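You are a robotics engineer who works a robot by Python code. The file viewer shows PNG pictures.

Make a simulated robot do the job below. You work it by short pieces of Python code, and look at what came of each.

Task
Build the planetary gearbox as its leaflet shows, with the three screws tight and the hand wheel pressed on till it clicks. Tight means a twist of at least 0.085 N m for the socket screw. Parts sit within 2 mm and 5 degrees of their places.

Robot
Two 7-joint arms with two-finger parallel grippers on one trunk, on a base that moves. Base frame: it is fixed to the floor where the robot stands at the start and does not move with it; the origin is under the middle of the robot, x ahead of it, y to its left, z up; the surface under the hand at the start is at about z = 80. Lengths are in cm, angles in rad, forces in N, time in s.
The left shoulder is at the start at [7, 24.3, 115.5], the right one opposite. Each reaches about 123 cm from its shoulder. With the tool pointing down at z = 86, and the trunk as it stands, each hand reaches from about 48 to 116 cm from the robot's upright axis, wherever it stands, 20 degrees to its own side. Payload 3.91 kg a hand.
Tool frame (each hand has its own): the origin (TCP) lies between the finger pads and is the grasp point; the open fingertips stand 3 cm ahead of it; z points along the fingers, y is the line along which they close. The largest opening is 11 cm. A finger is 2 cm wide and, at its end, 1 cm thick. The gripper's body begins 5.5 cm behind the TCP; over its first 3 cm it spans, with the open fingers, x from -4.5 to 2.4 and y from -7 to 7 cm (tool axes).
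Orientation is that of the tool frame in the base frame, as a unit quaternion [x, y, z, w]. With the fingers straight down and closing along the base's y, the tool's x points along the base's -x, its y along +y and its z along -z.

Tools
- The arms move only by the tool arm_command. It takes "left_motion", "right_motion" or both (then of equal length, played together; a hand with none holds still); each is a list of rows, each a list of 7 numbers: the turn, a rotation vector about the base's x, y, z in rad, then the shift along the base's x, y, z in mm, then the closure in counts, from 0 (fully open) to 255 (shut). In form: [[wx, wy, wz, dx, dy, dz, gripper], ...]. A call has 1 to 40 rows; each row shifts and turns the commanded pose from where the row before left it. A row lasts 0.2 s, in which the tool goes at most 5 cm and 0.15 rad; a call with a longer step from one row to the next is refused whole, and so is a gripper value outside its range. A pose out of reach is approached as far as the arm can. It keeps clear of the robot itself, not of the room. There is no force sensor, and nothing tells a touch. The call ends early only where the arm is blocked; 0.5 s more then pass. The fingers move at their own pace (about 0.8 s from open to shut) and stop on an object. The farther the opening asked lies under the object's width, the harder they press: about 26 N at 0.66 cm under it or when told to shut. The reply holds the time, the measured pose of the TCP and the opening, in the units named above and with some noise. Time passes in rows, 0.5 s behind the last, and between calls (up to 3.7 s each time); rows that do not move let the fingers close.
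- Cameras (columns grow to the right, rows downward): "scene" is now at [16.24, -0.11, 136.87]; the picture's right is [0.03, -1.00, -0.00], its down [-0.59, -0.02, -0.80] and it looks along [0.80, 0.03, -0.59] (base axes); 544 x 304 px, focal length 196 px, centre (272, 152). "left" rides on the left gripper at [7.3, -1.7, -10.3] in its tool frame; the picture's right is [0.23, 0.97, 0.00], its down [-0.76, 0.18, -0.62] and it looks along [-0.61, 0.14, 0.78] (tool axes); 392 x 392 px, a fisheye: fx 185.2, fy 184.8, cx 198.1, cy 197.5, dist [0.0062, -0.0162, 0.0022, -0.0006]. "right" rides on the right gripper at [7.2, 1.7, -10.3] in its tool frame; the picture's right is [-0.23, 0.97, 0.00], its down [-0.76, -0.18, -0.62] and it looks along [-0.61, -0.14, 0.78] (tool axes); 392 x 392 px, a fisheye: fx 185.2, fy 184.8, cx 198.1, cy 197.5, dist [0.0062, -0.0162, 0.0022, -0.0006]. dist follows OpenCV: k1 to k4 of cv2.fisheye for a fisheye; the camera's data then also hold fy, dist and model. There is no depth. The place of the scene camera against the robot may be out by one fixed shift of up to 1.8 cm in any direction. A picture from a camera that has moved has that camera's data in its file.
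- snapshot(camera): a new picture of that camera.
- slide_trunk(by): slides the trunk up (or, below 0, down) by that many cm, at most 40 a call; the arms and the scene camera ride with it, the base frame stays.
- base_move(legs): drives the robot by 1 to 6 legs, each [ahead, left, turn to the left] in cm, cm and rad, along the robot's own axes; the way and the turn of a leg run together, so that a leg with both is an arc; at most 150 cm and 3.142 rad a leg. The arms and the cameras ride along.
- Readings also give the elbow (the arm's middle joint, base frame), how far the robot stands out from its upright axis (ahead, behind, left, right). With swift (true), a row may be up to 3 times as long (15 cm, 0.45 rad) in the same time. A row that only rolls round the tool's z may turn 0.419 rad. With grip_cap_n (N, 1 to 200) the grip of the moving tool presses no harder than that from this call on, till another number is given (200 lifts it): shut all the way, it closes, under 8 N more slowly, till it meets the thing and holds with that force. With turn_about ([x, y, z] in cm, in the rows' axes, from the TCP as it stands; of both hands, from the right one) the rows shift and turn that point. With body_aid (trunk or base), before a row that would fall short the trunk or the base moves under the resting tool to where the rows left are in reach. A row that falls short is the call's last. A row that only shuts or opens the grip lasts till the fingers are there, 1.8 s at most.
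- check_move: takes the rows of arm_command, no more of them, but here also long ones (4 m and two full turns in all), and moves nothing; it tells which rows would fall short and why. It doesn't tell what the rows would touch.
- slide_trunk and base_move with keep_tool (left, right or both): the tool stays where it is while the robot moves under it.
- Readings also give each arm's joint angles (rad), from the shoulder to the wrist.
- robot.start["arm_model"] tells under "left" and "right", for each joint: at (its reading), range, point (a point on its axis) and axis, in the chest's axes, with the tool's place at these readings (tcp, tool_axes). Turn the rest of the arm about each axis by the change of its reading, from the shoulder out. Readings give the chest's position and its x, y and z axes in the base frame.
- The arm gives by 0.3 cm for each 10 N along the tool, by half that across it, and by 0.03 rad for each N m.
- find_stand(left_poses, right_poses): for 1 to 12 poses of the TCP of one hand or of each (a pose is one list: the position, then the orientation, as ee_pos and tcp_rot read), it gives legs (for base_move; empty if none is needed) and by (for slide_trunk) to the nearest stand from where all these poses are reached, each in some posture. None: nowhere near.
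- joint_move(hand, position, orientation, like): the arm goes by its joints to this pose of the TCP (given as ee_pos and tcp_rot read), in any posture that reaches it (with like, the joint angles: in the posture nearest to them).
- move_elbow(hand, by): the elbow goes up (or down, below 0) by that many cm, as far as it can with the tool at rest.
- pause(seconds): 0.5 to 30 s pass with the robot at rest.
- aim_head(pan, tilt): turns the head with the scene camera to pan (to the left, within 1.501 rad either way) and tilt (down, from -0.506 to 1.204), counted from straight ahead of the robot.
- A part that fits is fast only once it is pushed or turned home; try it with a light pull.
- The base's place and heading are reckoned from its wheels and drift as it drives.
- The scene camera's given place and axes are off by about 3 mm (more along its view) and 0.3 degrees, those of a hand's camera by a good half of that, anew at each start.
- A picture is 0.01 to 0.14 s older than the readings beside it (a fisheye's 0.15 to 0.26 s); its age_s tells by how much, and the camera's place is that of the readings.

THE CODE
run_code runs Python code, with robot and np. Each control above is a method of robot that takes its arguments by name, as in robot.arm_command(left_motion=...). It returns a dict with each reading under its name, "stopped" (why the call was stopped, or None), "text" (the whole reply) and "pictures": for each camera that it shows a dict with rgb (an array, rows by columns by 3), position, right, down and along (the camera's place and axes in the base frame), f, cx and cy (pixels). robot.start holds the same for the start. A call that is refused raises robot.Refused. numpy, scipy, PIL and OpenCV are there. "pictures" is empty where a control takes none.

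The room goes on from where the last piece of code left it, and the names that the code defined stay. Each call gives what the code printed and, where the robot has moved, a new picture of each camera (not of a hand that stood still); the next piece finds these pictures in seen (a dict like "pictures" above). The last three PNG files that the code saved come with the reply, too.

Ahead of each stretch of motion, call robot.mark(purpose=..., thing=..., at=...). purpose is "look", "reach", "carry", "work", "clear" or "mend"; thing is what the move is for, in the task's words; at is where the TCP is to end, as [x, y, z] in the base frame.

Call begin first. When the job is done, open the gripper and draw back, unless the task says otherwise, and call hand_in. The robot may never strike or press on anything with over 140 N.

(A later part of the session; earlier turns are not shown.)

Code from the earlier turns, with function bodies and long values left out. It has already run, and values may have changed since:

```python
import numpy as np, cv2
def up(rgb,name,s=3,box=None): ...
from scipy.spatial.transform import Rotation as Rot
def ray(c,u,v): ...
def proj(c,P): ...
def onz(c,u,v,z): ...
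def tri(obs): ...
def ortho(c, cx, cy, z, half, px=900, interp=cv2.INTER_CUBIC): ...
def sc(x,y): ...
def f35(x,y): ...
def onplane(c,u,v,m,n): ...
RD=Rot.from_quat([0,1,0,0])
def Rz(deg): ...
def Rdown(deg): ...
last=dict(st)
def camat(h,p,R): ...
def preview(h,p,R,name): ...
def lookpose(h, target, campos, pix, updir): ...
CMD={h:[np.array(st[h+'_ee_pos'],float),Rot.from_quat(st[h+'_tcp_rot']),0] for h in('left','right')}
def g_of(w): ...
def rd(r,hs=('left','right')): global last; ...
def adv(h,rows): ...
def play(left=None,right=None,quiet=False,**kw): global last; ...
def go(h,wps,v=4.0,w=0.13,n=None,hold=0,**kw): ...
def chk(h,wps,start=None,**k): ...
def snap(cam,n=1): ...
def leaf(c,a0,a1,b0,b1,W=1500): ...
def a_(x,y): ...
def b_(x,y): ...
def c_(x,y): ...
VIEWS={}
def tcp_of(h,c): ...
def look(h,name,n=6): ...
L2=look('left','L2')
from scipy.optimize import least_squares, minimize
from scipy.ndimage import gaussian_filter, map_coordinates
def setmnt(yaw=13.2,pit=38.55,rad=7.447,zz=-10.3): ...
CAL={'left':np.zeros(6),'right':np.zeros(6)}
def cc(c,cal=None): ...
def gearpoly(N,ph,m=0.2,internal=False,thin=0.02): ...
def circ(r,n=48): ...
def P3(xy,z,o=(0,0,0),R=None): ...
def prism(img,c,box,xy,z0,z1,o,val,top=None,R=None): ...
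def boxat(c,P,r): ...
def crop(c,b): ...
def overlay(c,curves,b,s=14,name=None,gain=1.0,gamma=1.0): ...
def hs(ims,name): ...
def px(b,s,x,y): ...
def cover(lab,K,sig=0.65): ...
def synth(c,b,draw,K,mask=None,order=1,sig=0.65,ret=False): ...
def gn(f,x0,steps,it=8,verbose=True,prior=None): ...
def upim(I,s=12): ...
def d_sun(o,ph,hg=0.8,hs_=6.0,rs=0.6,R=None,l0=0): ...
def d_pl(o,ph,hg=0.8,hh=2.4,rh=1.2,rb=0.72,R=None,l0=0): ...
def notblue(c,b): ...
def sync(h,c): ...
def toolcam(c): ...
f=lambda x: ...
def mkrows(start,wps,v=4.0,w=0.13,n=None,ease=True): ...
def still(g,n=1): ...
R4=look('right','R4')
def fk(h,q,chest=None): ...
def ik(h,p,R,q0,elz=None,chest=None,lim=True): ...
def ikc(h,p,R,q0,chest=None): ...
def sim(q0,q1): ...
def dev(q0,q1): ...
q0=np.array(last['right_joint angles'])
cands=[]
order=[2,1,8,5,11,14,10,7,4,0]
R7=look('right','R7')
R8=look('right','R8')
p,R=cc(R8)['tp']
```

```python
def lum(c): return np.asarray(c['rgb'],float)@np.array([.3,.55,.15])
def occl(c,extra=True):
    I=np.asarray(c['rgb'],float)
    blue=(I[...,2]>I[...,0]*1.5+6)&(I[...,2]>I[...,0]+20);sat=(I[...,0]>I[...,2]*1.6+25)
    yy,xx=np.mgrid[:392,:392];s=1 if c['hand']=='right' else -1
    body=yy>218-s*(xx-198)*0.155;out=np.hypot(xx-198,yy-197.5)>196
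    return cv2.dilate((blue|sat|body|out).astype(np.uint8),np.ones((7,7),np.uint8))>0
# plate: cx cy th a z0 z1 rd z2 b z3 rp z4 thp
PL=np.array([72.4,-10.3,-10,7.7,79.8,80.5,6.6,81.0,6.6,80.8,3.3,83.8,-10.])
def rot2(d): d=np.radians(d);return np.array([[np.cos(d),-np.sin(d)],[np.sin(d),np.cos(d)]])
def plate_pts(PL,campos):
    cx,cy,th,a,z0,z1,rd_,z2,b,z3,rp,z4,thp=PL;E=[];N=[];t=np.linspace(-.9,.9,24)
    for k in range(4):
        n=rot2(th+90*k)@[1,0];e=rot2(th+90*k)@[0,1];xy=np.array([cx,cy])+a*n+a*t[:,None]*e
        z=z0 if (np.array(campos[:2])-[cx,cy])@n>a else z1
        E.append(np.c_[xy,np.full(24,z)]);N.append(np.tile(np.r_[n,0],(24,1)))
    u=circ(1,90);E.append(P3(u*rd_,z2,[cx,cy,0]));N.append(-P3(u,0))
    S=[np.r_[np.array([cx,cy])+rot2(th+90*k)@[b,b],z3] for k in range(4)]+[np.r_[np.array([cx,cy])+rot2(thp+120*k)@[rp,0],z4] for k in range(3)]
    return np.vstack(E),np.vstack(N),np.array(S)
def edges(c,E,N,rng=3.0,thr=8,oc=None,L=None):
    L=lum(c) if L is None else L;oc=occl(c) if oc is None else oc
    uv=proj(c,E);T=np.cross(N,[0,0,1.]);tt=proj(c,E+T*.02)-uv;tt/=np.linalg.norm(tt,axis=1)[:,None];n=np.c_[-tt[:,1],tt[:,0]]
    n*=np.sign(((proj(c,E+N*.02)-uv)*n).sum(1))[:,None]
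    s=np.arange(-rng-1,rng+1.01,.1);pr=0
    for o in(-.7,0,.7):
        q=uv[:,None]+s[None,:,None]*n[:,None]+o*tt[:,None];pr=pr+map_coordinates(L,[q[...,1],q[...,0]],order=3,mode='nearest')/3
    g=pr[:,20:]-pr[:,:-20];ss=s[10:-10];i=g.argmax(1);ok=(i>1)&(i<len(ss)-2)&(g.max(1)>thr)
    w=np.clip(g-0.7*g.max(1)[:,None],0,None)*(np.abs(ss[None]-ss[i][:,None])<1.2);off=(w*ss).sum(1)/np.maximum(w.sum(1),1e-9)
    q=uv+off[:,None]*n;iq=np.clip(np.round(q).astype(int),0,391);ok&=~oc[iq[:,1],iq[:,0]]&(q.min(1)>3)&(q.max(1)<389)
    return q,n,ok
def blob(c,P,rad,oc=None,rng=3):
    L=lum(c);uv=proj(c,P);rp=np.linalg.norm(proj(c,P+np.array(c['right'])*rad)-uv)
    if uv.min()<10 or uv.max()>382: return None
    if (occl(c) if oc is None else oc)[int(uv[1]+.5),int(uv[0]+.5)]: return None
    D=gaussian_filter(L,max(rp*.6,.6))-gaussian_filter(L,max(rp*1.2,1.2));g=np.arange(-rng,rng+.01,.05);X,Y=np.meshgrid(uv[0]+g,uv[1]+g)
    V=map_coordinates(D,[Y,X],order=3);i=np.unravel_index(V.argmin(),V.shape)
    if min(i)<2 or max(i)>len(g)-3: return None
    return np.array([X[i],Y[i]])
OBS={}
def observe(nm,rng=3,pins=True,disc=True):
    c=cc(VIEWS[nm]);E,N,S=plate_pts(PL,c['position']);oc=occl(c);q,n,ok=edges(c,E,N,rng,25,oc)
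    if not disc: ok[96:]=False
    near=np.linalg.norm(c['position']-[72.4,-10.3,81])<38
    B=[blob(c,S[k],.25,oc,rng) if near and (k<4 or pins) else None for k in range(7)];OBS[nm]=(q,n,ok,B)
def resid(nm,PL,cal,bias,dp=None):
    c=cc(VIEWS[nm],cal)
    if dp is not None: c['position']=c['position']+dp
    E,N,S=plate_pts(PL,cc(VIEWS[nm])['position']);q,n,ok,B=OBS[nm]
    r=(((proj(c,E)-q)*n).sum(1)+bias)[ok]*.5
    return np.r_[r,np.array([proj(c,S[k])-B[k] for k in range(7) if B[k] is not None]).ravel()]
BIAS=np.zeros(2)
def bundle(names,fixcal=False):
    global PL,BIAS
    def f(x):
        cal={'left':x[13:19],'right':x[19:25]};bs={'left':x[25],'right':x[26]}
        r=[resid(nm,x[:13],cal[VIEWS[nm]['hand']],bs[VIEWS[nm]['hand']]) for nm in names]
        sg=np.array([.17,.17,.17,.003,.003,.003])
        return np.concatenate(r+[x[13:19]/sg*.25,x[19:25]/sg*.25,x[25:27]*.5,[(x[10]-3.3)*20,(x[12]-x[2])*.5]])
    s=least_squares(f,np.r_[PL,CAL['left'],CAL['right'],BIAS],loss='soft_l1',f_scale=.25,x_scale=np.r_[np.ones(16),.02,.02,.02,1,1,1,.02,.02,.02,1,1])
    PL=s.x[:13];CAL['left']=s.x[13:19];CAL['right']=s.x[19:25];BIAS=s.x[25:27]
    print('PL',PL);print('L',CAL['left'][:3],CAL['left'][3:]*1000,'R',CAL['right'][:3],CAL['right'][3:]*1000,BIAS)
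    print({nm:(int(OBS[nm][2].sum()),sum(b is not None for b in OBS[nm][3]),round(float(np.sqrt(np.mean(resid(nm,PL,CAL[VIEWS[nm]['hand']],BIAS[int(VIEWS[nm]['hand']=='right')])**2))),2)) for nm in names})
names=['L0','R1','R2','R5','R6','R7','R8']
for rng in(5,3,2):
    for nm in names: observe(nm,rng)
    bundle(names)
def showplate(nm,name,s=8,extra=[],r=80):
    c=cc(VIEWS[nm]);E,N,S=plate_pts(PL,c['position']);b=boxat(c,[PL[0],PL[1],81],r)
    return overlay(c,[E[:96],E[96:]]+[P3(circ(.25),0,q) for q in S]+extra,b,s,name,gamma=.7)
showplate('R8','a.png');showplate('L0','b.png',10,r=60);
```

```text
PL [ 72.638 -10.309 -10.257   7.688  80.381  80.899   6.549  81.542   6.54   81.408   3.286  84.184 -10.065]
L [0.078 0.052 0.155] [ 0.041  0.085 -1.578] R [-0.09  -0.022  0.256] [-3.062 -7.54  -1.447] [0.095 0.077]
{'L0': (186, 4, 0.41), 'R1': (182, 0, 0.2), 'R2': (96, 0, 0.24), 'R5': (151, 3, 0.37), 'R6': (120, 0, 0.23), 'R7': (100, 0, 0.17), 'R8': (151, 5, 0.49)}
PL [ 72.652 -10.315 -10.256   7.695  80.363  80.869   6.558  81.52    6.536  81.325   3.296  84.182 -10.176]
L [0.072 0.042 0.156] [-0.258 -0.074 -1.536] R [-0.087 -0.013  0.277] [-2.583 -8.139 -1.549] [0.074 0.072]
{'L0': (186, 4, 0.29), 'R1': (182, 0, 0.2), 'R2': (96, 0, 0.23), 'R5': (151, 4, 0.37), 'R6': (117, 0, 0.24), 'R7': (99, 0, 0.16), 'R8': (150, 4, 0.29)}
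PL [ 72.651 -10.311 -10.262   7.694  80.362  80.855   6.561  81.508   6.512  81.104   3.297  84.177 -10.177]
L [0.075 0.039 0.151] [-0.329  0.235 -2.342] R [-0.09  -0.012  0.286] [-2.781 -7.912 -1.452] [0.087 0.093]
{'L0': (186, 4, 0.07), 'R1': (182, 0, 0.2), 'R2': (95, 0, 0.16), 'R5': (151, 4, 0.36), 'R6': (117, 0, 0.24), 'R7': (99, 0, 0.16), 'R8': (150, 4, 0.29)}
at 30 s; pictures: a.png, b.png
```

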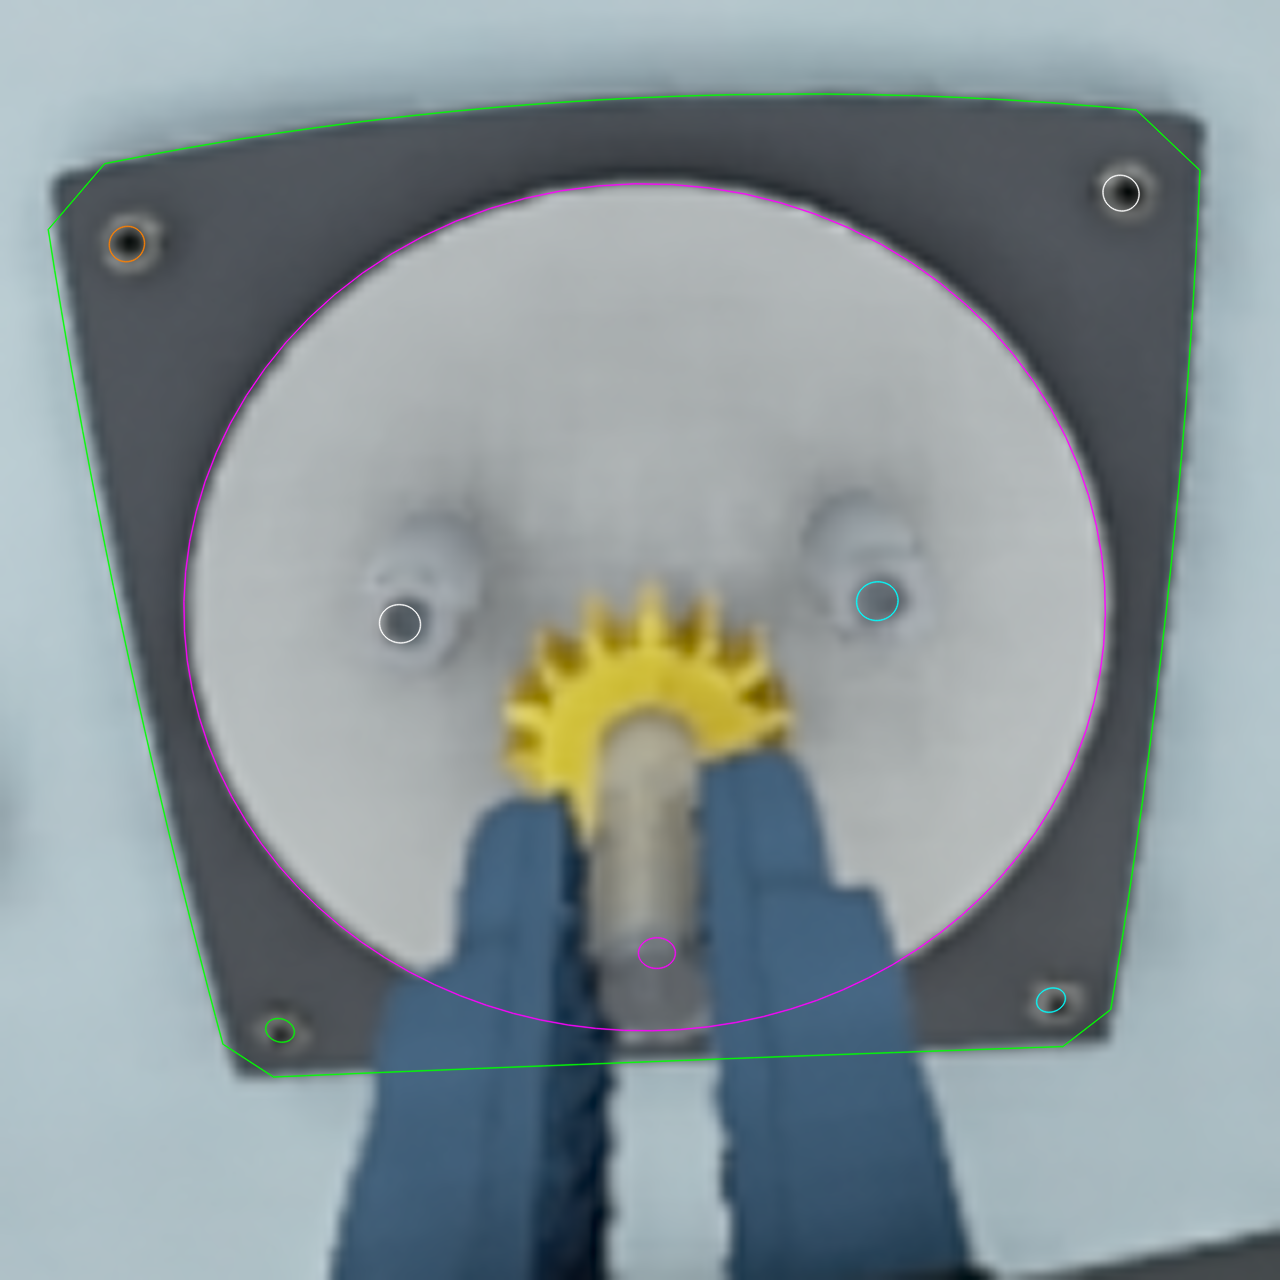

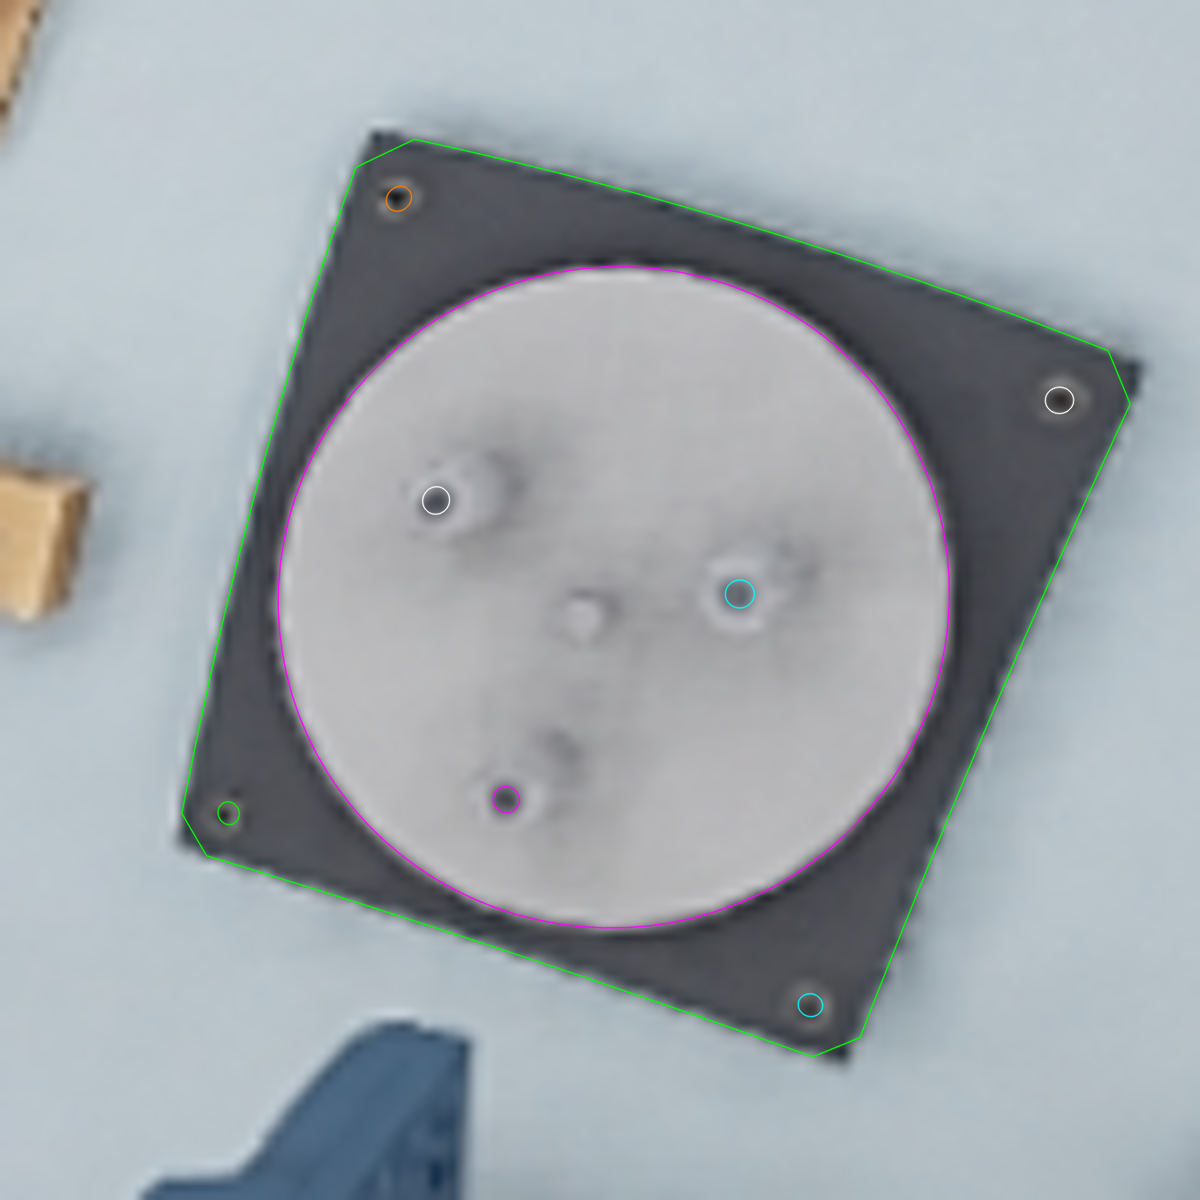

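```python
def shifted(c,d):
    e=dict(c);e['position']=c['position']+d[:3];R=Rot.from_rotvec(d[3:6])
    for k in('right','down','along'): e[k]=R.apply(c[k])
    return e
def resid2(nm,PL,c,bias):
    E,N,S=plate_pts(PL,cc(VIEWS[nm])['position']);q,n,ok,B=OBS[nm]
    r=(((proj(c,E)-q)*n).sum(1)+bias)[ok]*.5
    return np.r_[r,np.array([proj(c,S[k])-B[k] for k in range(7) if B[k] is not None]).ravel()]
DV={}
def bundle2(names,sp=.08,sr=.002,verbose=True):
    global PL,BIAS
    def f(x):
        cal={'left':x[13:19],'right':x[19:25]};bs={'left':x[25],'right':x[26]};D=x[27:].reshape(-1,6)
        r=[resid2(nm,x[:13],shifted(cc(VIEWS[nm],cal[VIEWS[nm]['hand']]),d),bs[VIEWS[nm]['hand']]) for nm,d in zip(names,D)]
        sg=np.array([.17,.17,.17,.003,.003,.003]);sv=np.array([sp]*3+[sr]*3)
        return np.concatenate(r+[x[13:19]/sg*.15,x[19:25]/sg*.15,x[25:27]*.5,[(x[10]-3.3)*20,(x[12]-x[2])*.5],(D/sv*.15).ravel()])
    xs_=np.r_[np.ones(16),.02,.02,.02,1,1,1,.02,.02,.02,1,1,np.tile([1,1,1,.02,.02,.02],len(names))]
    s=least_squares(f,np.r_[PL,CAL['left'],CAL['right'],BIAS,np.concatenate([DV.get(nm,np.zeros(6)) for nm in names])],loss='soft_l1',f_scale=.4,x_scale=xs_,max_nfev=25)
    PL=s.x[:13];CAL['left']=s.x[13:19];CAL['right']=s.x[19:25];BIAS=s.x[25:27]
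    print('PL',PL);print('L',CAL['left'][:3],CAL['left'][3:]*1000,'R',CAL['right'][:3],CAL['right'][3:]*1000,BIAS)
    for nm,d in zip(names,s.x[27:].reshape(-1,6)):
        DV[nm]=d
        if verbose: print(nm,d[:3],d[3:]*1000,int(OBS[nm][2].sum()),sum(b is not None for b in OBS[nm][3]),np.sqrt(np.mean(resid2(nm,PL,shifted(cc(VIEWS[nm]),d),BIAS[int(VIEWS[nm]['hand']=='right')])**2)).round(3))
bundle2(names)
```

```text
PL [ 72.585 -10.367 -10.386   7.734  80.398  80.881   6.584  81.555   6.548  81.313   3.306  84.334 -10.213]
L [ 0.118 -0.006 -0.048] [-0.942  0.488 -0.757] R [-0.115  0.009  0.051] [-1.257 -0.893  0.914] [0.066 0.051]
L0 [-0.026 -0.001  0.011] [0.418 0.216 0.335] 186 4 0.062
R1 [0.089 0.167 0.082] [-0.376 -0.641  0.259] 182 0 0.141
R2 [-0.015 -0.042 -0.06 ] [-1.34   0.455 -1.566] 95 0 0.091
R5 [ 0.021  0.084 -0.023] [-0.243 -0.998  1.067] 151 4 0.089
R6 [-0.027 -0.085 -0.031] [-0.119 -0.034 -1.424] 117 0 0.112
R7 [-0.046  0.016  0.018] [1.641 0.334 0.583] 99 0 0.089
R8 [ 0.009 -0.118  0.007] [1.037 0.469 0.592] 150 4 0.086
at 30 s; pictures: none, as the robot has not moved
```

```python
def locate(nm,pins=True,disc=True,sp=.15,sr=.003):
    c0=cc(VIEWS[nm]);bias=BIAS[int(c0['hand']=='right')];d=np.zeros(6)
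    for rng in(3,2):
        observe(nm,rng,pins,disc)
        d=least_squares(lambda d:np.r_[resid2(nm,PL,shifted(c0,d),bias),d/np.array([sp]*3+[sr]*3)*.15],d,loss='soft_l1',f_scale=.3,x_scale=[1,1,1,.02,.02,.02]).x
        break
    DV[nm]=d;c=shifted(c0,d);p,R=c0['tp'];dR=Rot.from_rotvec(d[3:]);c['tp']=(c['position']+dR.apply(p-c0['position']),dR*R)
    print('locate',nm,'d',d[:3],d[3:]*1000,'n',int(OBS[nm][2].sum()),'rms',np.sqrt(np.mean(resid2(nm,PL,c,bias)**2)).round(3),'tcp',c['tp'][0],(c['tp'][1]*RD.inv()).as_rotvec())
    return c
C8=locate('R8')
# gear alone (top face and sides), away from the shaft top
def fit_sun(c,x0,steps,hs_=5.6,box=None,show=None):
    b=boxat(c,x0[:3],25) if box is None else box;m=notblue(c,b)
    yy,xx=np.mgrid[b[1]:b[3],b[0]:b[2]];u=proj(c,x0[:3]);rr=np.linalg.norm(proj(c,x0[:3]+np.array(c['right'])*1.7)-u);m&=np.hypot(xx-u[0],yy-u[1]+1.5)<rr+5
    dr=lambda x:d_sun([x[0],x[1],x[2]-x[4]],x[3],x[4],hs_+1.5,.6)
    f=lambda x:synth(c,b,dr(x),5,m,order=2)
    x=gn(f,x0,steps,10)
    if show is not None: show+= [upim(crop(c,b)*(.6+.4*m[...,None]),8),upim(synth(c,b,dr(x),5,m,2,ret=True),8)]
    return x
sh=[]
for nm in('R2','R3'):
    x=fit_sun(cc(VIEWS[nm]),np.array([69.1,-42.05,81.1,22,1.0]),[.03,.03,.1,1.5,0],show=sh if nm=='R3' else None)
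    x=fit_sun(cc(VIEWS[nm]),np.array([69.1,-42.05,81.1,22,1.0]),[.03,.03,0,1.5,0])
c=cc(R4);x=fit_sun(c,np.array([69.1,-42.0,81.1,22,1.0]),[.03,.03,0,1.5,0]);p,R=c['tp'];g=R.inv().apply(x[:3]-p);print('in tool',g,p)
p,R=C8['tp'];x0=np.r_[p+R.apply(g),22,1.0]
x=fit_sun(C8,x0,[.03,.03,0,1.5,0],show=sh);print(R.inv().apply(x[:3]-p));x8=x
x=fit_sun(C8,x0,[.03,.03,.1,1.5,0]);print(R.inv().apply(x[:3]-p))
hs(sh,'a.png')
```

```text
locate R8 d [ 0.009 -0.137  0.009] [1.888 0.518 0.582] n 150 rms 0.086 tcp [ 72.243 -10.395  90.955] [-0.002  0.004  0.002]
fit [ 69.282 -41.976  80.667  22.559   1.   ] rms 7.27
fit [ 69.125 -41.95   81.1    22.613   1.   ] rms 7.40
fit [ 69.262 -42.061  80.953  22.027   1.   ] rms 8.18
fit [ 69.2   -42.044  81.1    21.985   1.   ] rms 8.23
fit [ 69.187 -41.937  81.1    22.642   1.   ] rms 9.55
in tool [-0.051  0.09   5.369] [ 69.127 -42.044  86.468]
fit [ 72.275 -10.311  85.586  22.569   1.   ] rms 11.09
[-0.052  0.093  5.369]
fit [ 72.098 -10.268  85.991  22.587   1.   ] rms 10.98
[0.127 0.136 4.964]
at 30 s; pictures: a.png
```

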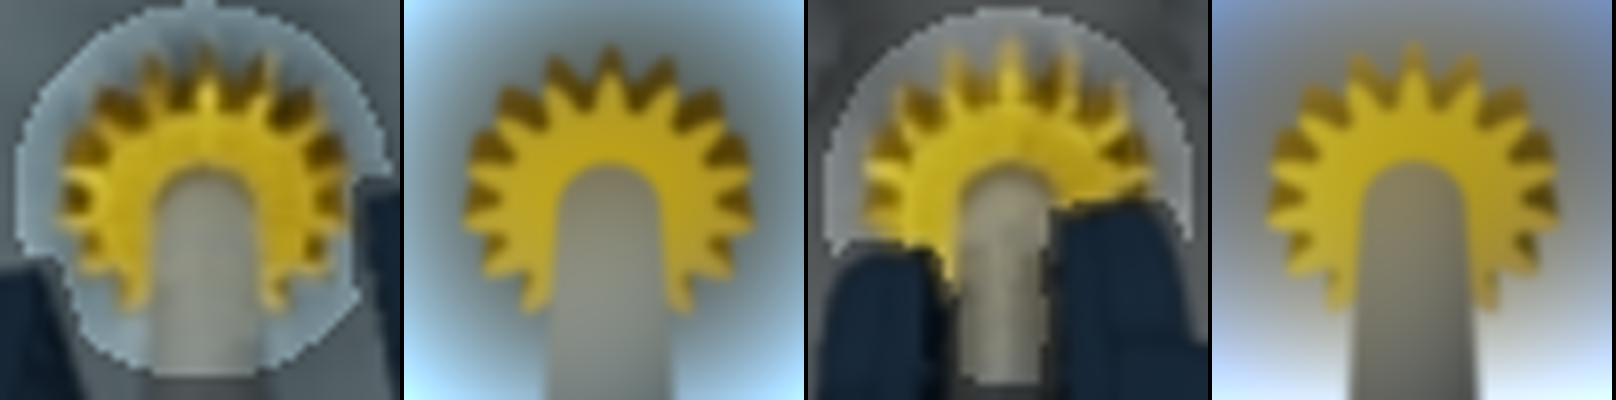

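```python
gS=np.array([-0.05,0.09,5.37])
def vsync(h,c): CMD[h][0]=c['tp'][0].copy();CMD[h][1]=c['tp'][1]
def aim(h,g,target,R): return np.array(target,float)-R.apply(g)
vsync('right',C8)
ctrP=lambda z:np.array([PL[0],PL[1],z])
tp_=aim('right',gS,ctrP(83.75),Rdown(0));print(tp_)
robot.mark(purpose='carry',thing='sun gear',at=[float(x) for x in aim('right',gS,ctrP(82.55),Rdown(0))])
r=go('right',[(tp_,Rdown(0),255)],v=.7,hold=2)
R9=look('right','R9');C9=locate('R9');p,R=C9['tp'];print('gear at',p+R.apply(gS),'target',PL[:2])
showplate('R9','a.png',7);
```

```text
[ 72.535 -10.457  89.12 ]
right pos [ 72.64 -10.35  88.99] err [ 0.105  0.107 -0.13 ] roterr [-0.004  0.004 -0.   ] open 1.1 q [ 1.597  0.682 -1.721  1.904 -1.604  1.438 -1.92 ]
t 31.6 stopped None
locate R9 d [-0.109 -0.192 -0.015] [ 1.539  1.991 -0.382] n 154 rms 0.121 tcp [ 72.591 -10.465  89.091] [-0.002  0.002  0.002]
gear at [ 72.628 -10.383  83.721] target [ 72.585 -10.367]
at 32 s; pictures: scene, right, a.png
```

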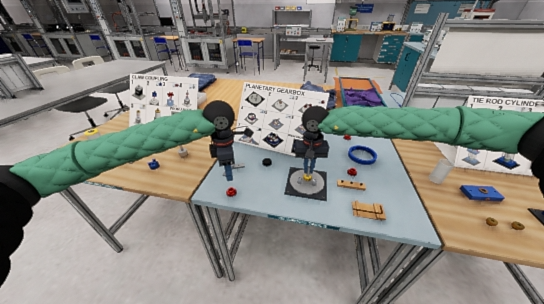

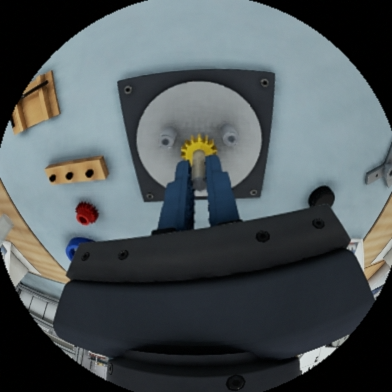

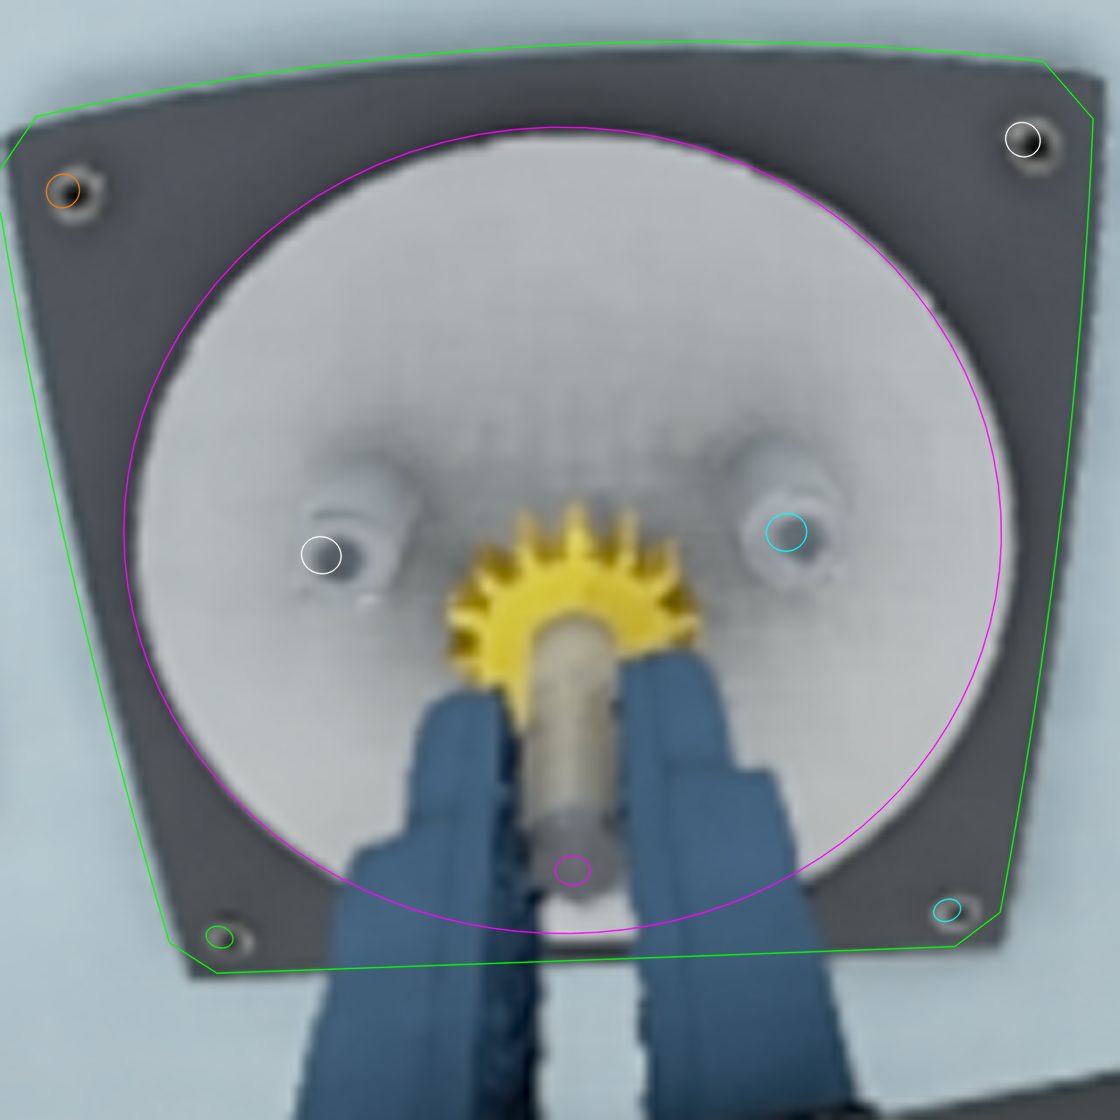

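```python
def showloc(c,name,s=7,extra=[],r=80,gamma=.7,ctr=None):
    E,N,S=plate_pts(PL,c['position']);b=boxat(c,[PL[0],PL[1],81] if ctr is None else ctr,r)
    return overlay(c,[E[96:]]+extra,b,s,name,gamma=gamma)
vsync('right',C9)
tp_=aim('right',gS,ctrP(82.45),Rdown(0))
r=go('right',[(tp_+[0,0,1.0],Rdown(0),255),(tp_,Rdown(0),255)],v=.3,hold=2)
R10=look('right','R10');C10=locate('R10');p,R=C10['tp'];print('gear at',p+R.apply(gS),'target',PL[:2],'cmd',tp_)
sh=[];x=fit_sun(C10,np.r_[p+R.apply(gS),22.5,1.0],[.03,.03,0,1.5,0],show=sh);print(R.inv().apply(x[:3]-p))
b=np.array([148,121,248,221]);hs([overlay(c,[],b,8,gamma=.7) for c in(C9,C10)],'a.png')
```

```text
right pos [ 72.8  -10.35  87.87] err [0.265 0.107 0.05 ] roterr [ 0.002 -0.008 -0.002] open 1.1 q [ 1.583  0.686 -1.726  1.906 -1.627  1.421 -1.915]
t 33.3 stopped None
locate R10 d [-0.09  -0.134 -0.048] [0.956 1.089 1.579] n 153 rms 0.103 tcp [ 72.633 -10.534  87.917] [ 0.003 -0.007  0.001]
gear at [ 72.72  -10.428  82.548] target [ 72.585 -10.367] cmd [ 72.535 -10.457  87.82 ]
fit [ 72.759 -10.422  82.548  22.471   1.   ] rms 9.71
[-0.09   0.095  5.37 ]
at 33 s; pictures: scene, right, a.png
```

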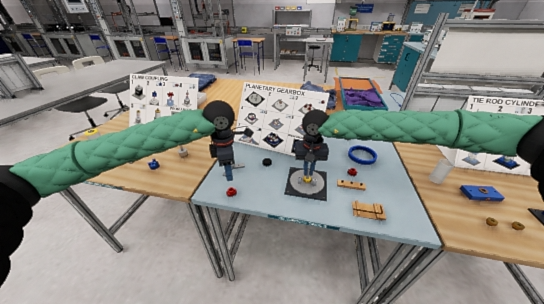

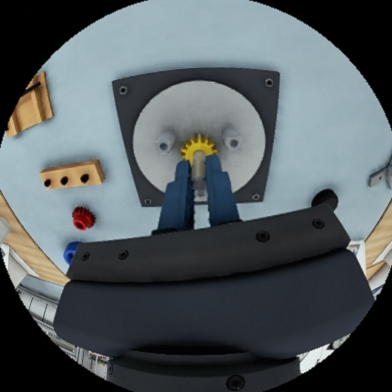

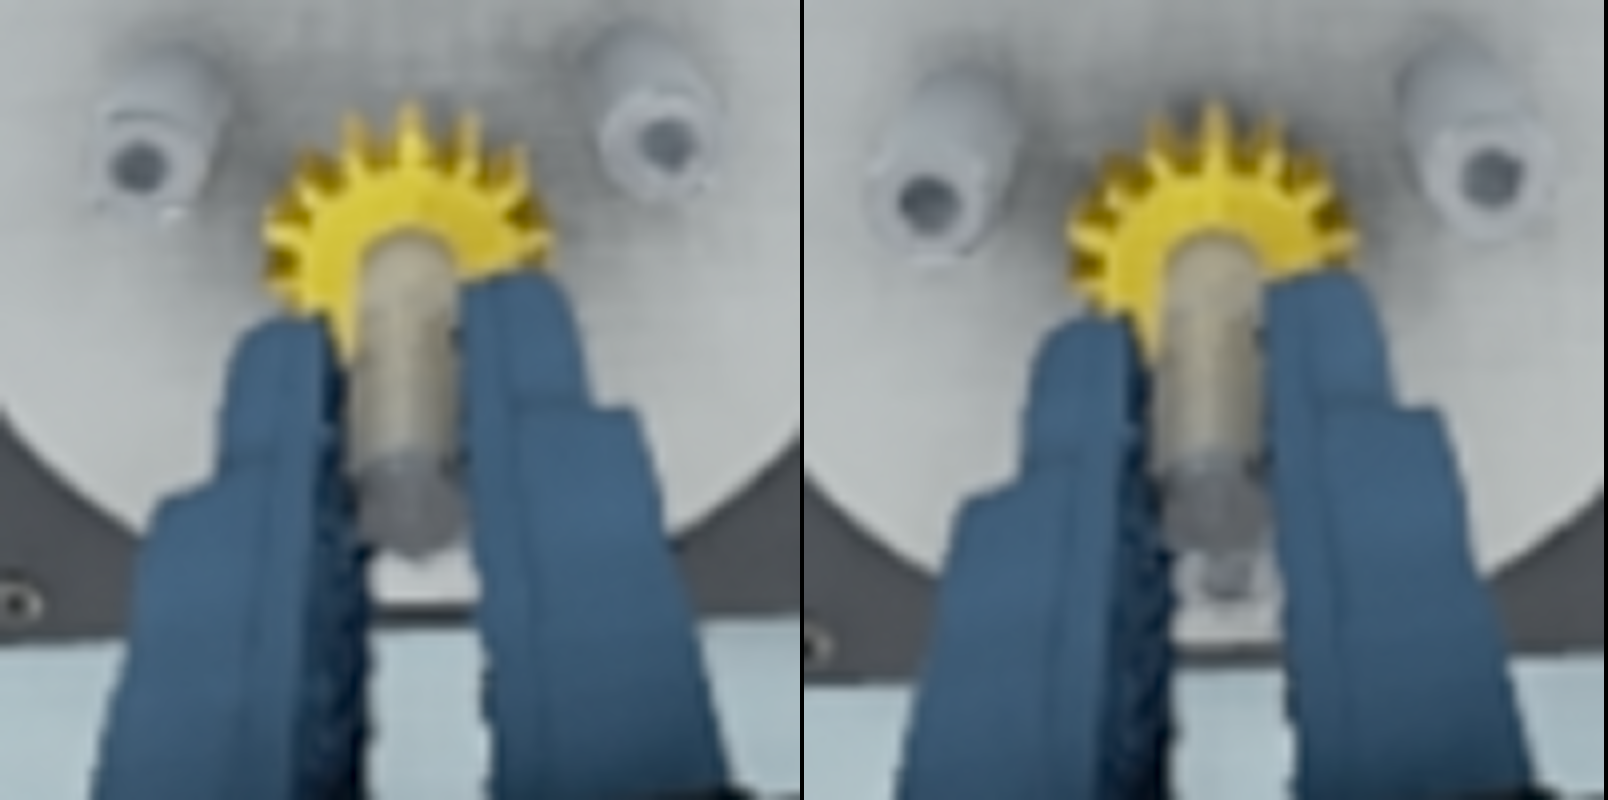

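```python
robot.mark(purpose='work',thing='sun gear',at=[72.66,-10.5,87.5])
r=go('right',[(CMD['right'][0]+[.12,-.04,-.32],Rdown(0),255)],n=2,hold=2)
R11=look('right','R11');C11=locate('R11');p,R=C11['tp'];print('gear at',p+R.apply(gS),'target',PL[:2],'cmd',CMD['right'][0])
sh=[];x=fit_sun(C11,np.r_[p+R.apply(gS),22.5,1.0],[.03,.03,0,1.5,0],show=sh);print(R.inv().apply(x[:3]-p))
b=np.array([148,121,248,221]);hs([overlay(c,[],b,8,gamma=.7) for c in(C10,C11)],'a.png')
```

```text
right pos [ 72.73 -10.3   87.66] err [0.075 0.197 0.16 ] roterr [ 0. -0.  0.] open 1.1 q [ 1.58   0.682 -1.726  1.901 -1.621  1.422 -1.92 ]
t 34.2 stopped None
locate R11 d [-0.042 -0.216  0.03 ] [-0.372  0.316  0.766] n 153 rms 0.092 tcp [ 72.673 -10.512  87.73 ] [-0.    -0.001  0.001]
gear at [ 72.73  -10.424  82.36 ] target [ 72.585 -10.367] cmd [ 72.655 -10.497  87.5  ]
fit [ 72.771 -10.419  82.36   22.617   1.   ] rms 9.84
[-0.091  0.095  5.37 ]
at 34 s; pictures: scene, a.png
```

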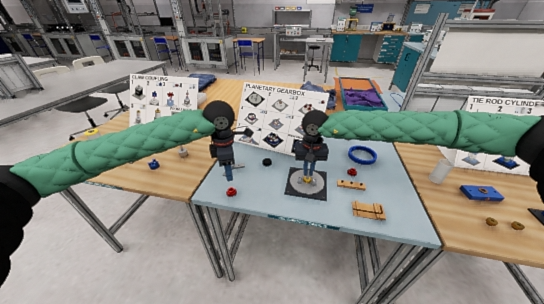

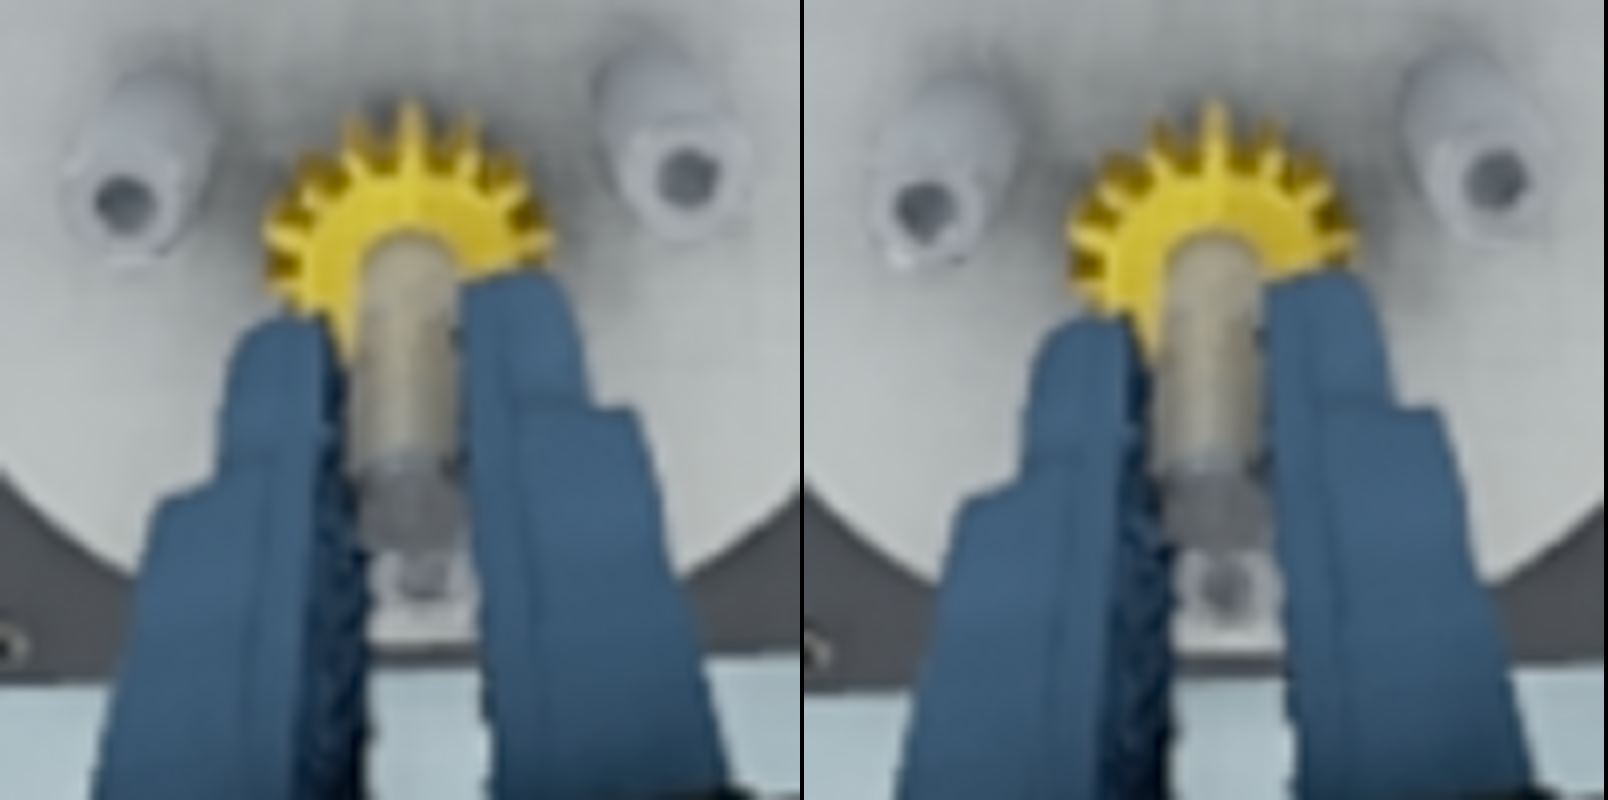

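```python
names=['L0','R1','R2','R5','R6','R7','R8','R9','R10','R11']
bundle2(names,sp=.1,sr=.0015)
def LC(nm):
    c0=cc(VIEWS[nm]);d=DV.get(nm,np.zeros(6));c=shifted(c0,d);p,R=c0['tp'];dR=Rot.from_rotvec(d[3:]);c['tp']=(c['position']+dR.apply(p-c0['position']),dR*R);return c
vs=[LC(n) for n in('L0','R2','R5','R8','R11')];vs=[(c,boxat(c,[79.5,-30.3,81.4],15)) for c in vs]
ms=[notblue(*v) for v in vs]
f=lambda x:np.concatenate([synth(c,b,d_pl(x[:3],*x[3:]),6,m,order=2) for (c,b),m in zip(vs,ms)])
best=min([np.array([79.5,-30.3,80.3,p,1.1,2.4,1.2,.72]) for p in range(0,20,3)],key=lambda x:(f(x)**2).sum())
xp2=gn(f,best,[.04,.04,.05,1.5,.05,.05,.03,.03],12)
hs([np.vstack([upim(crop(c,b),10),upim(synth(c,b,d_pl(xp2[:3],*xp2[3:]),6,m,2,ret=True),10)]) for (c,b),m in zip(vs,ms)],'a.png')
```

```text
PL [ 72.578 -10.316 -10.415   7.748  80.376  80.846   6.577  81.539   6.555  81.283   3.318  84.336 -10.488]
L [ 0.097  0.018 -0.051] [-1.772  0.971 -0.317] R [-0.095 -0.015  0.053] [-1.806  0.389  1.077] [0.025 0.015]
L0 [-0.033  0.006  0.018] [0.435 0.241 0.079] 186 4 0.065
R1 [0.131 0.232 0.111] [-0.83  -0.512  0.12 ] 182 0 0.144
R2 [ 0.011 -0.026 -0.069] [-0.734  0.205 -1.071] 95 0 0.088
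R5 [ 0.061  0.161 -0.021] [-0.583 -0.867  0.57 ] 151 4 0.092
R6 [ 0.012 -0.047 -0.032] [-0.108 -0.397 -0.759] 117 0 0.117
R7 [-0.04   0.081  0.047] [ 0.837 -0.091  0.456] 99 0 0.095
R8 [ 0.039 -0.043  0.005] [0.821 0.185 0.05 ] 150 4 0.082
R9 [-0.09  -0.105 -0.025] [ 0.704  1.107 -0.906] 154 5 0.102
R10 [-0.061 -0.053 -0.051] [0.484 0.809 0.905] 153 5 0.082
R11 [-0.021 -0.151  0.022] [-0.148 -0.319  0.326] 153 4 0.069
fit [ 78.713 -29.884  80.229   0.337   1.054   2.251   1.143   0.72 ] rms 8.33
at 34 s; pictures: a.png
```

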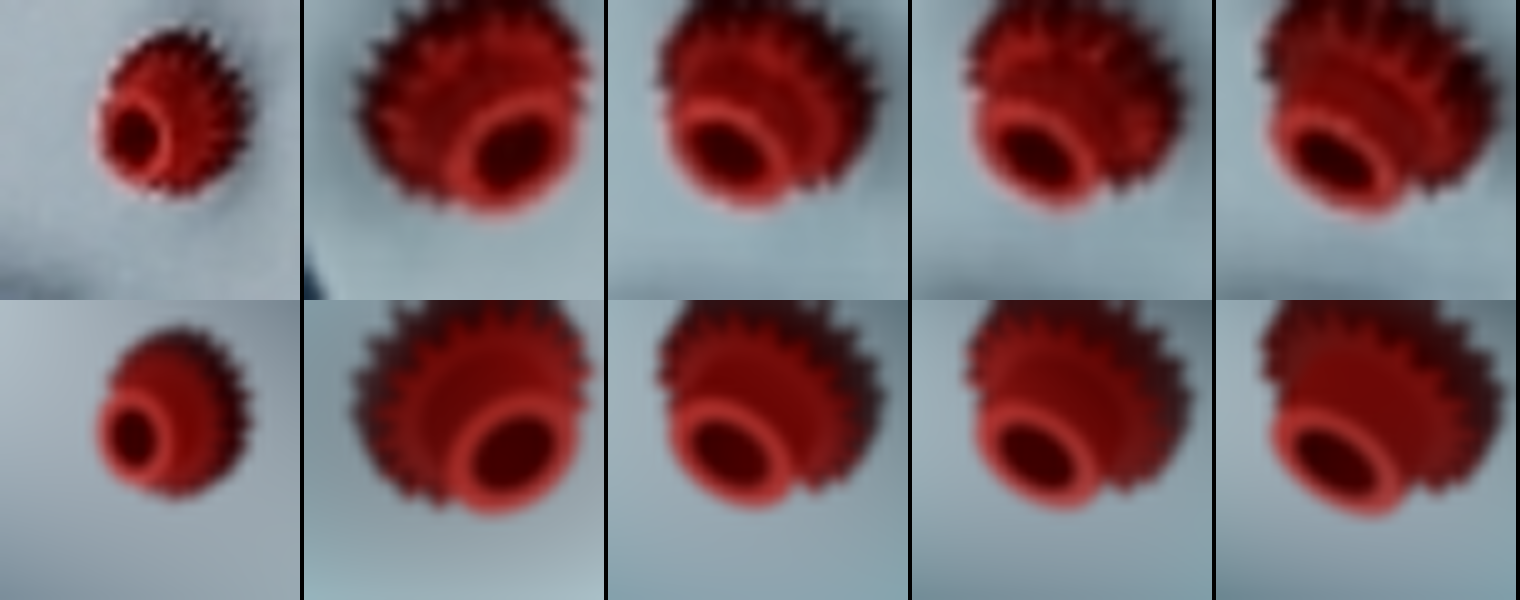

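```python
ZT=80.27
def fit_pl(c,x0,steps=(.03,.03,0,1.5),show=None,scan=True,R=None,extra_mask=None):
    x0=np.array(x0,float);ct=x0[:3]+[0,0,1.2];rr=np.linalg.norm(proj(c,ct+np.array(c['right'])*2.0)-proj(c,ct))
    b=boxat(c,ct,int(rr+7));m=notblue(c,b);yy,xx=np.mgrid[b[1]:b[3],b[0]:b[2]];u=proj(c,ct);m&=np.hypot(xx-u[0],yy-u[1])<rr+7
    if extra_mask is not None: m&=extra_mask(c,b)
    dr=lambda x:d_pl(x[:3],x[3],1.0,2.22,1.15,.72,R)
    f=lambda x:synth(c,b,dr(x),6,m,order=2)
    if scan:
        x0=gn(f,x0,[.06,.06,0,0],4,verbose=False)
        x0=min([np.r_[x0[:3],p] for p in np.arange(0,20,2.5)],key=lambda x:(f(x)**2).sum())
    x=gn(f,x0,steps,10)
    if show is not None: show+=[upim(crop(c,b)*(.6+.4*m[...,None]),7),upim(synth(c,b,dr(x),6,m,2,ret=True),7)]
    return x
x1=fit_pl(cc(L2),[66.6,18.2,ZT,0]);print(fit_pl(LC('L0'),[66.6,18.2,ZT,0]))
robot.mark(purpose='clear',thing='sun gear',at=[72.66,-10.5,92.5])
p0=CMD['right'][0].copy()
rr_=[[0,0,0,0,0,1.5,round(g_of(3))]]+still(g_of(3),1);s=[p0+[0,0,.15],Rdown(0),g_of(3)]
rr_+=mkrows(s,[(p0+[0,0,5],Rdown(0),g_of(3))],v=2)+still(g_of(3),3)
rl=mkrows(CMD['left'],[([x1[0],x1[1],88],Rdown(107),g_of(4.2)),([x1[0],x1[1],84.55],Rdown(107),g_of(4.2),1.5)],v=2.5)+still(g_of(4.2),2)
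r=play(left=rl,right=rr_)
R12=look('right','R12');C12=locate('R12');L3=look('left','L3')
sh=[];xsun=fit_sun(C12,np.array([PL[0],PL[1],82.54,22.5,1.0]),[.03,.03,0,1.5,0],show=sh)
c=cc(L3);x1b=fit_pl(c,x1,show=sh);p,R=c['tp'];print(p,'in tool',R.inv().apply(x1b[:3]-p))
hs(sh,'a.png')
```

```text
fit [66.594 18.172 80.27  -0.579] rms 9.47
fit [66.375 18.394 80.27  -0.943] rms 7.52
[66.375 18.394 80.27  -0.943]
left pos [66.63 18.27 84.68] err [0.036 0.098 0.13 ] roterr [-0.004  0.001 -0.006] open 4.21 q [ 1.155  0.85  -1.285  2.063 -1.831  1.662 -0.117]
right pos [ 72.62 -10.39  92.56] err [-0.035  0.107  0.06 ] roterr [0.    0.002 0.   ] open 3.03 q [ 1.625  0.691 -1.688  1.911 -1.569  1.475 -1.923]
t 36.7 stopped None
locate R12 d [ 0.11  -0.172  0.099] [ 1.57   0.236 -0.074] n 155 rms 0.07 tcp [ 72.678 -10.599  92.545] [0.001 0.    0.001]
fit [ 72.645 -10.348  82.54   22.488   1.   ] rms 9.80
fit [66.532 18.183 80.27  -0.496] rms 8.40
[66.687 18.208 84.704] in tool [-0.036  0.137  4.434]
at 37 s; pictures: scene, right, left, a.png
```

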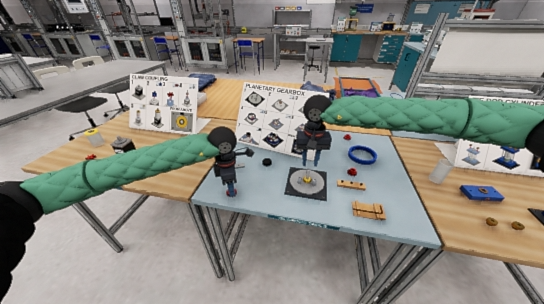

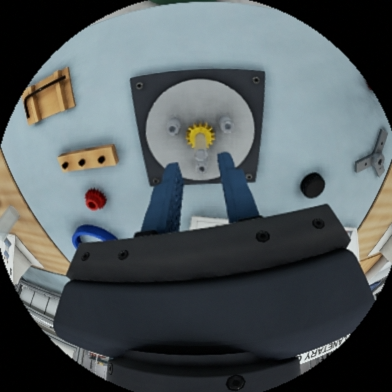

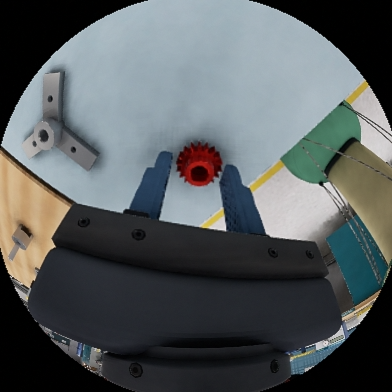

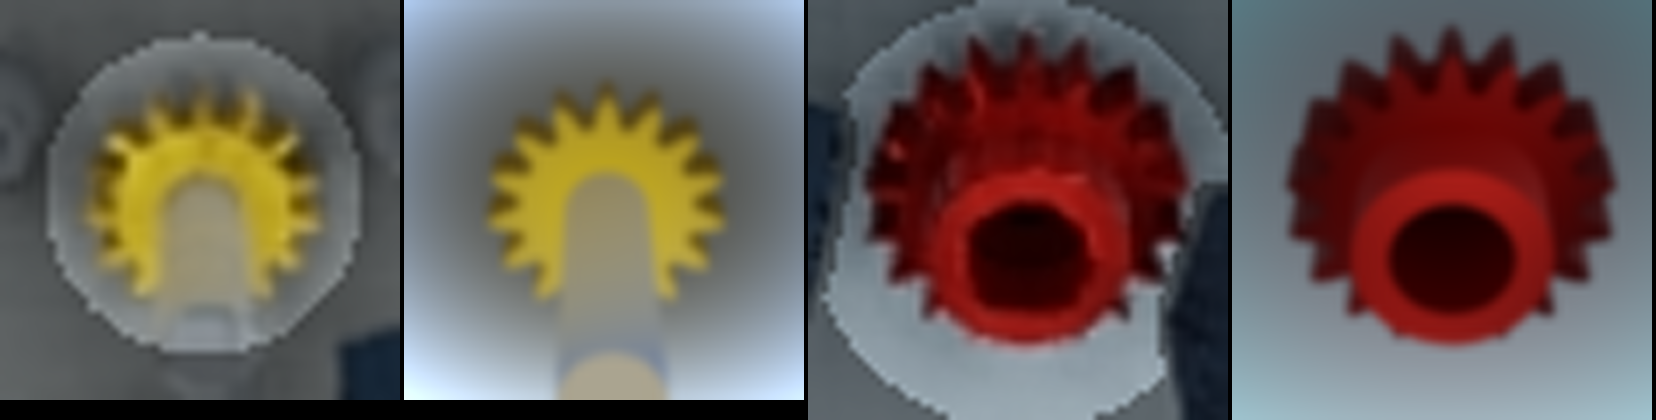

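```python
sx,sy=xsun[:2]
a=overlay(C12,[P3(circ(.6),87.1,[sx,sy,0])],boxat(C12,[sx,sy,85],30),14,gamma=1.2,gain=1.3)
d=toolcam(L3);o=4.21
b=overlay(d,[np.array([[1,s*o/2,3],[-1,s*o/2,3],[-1,s*o/2,0],[1,s*o/2,0]]) for s in(-1,1)],np.array([140,125,260,215]),8,gamma=.6)
hs([a,b],'a.png')
up(L3['rgb'],'b.png',10,(15,62,115,182))
```

```text
at 37 s; pictures: a.png, b.png
```

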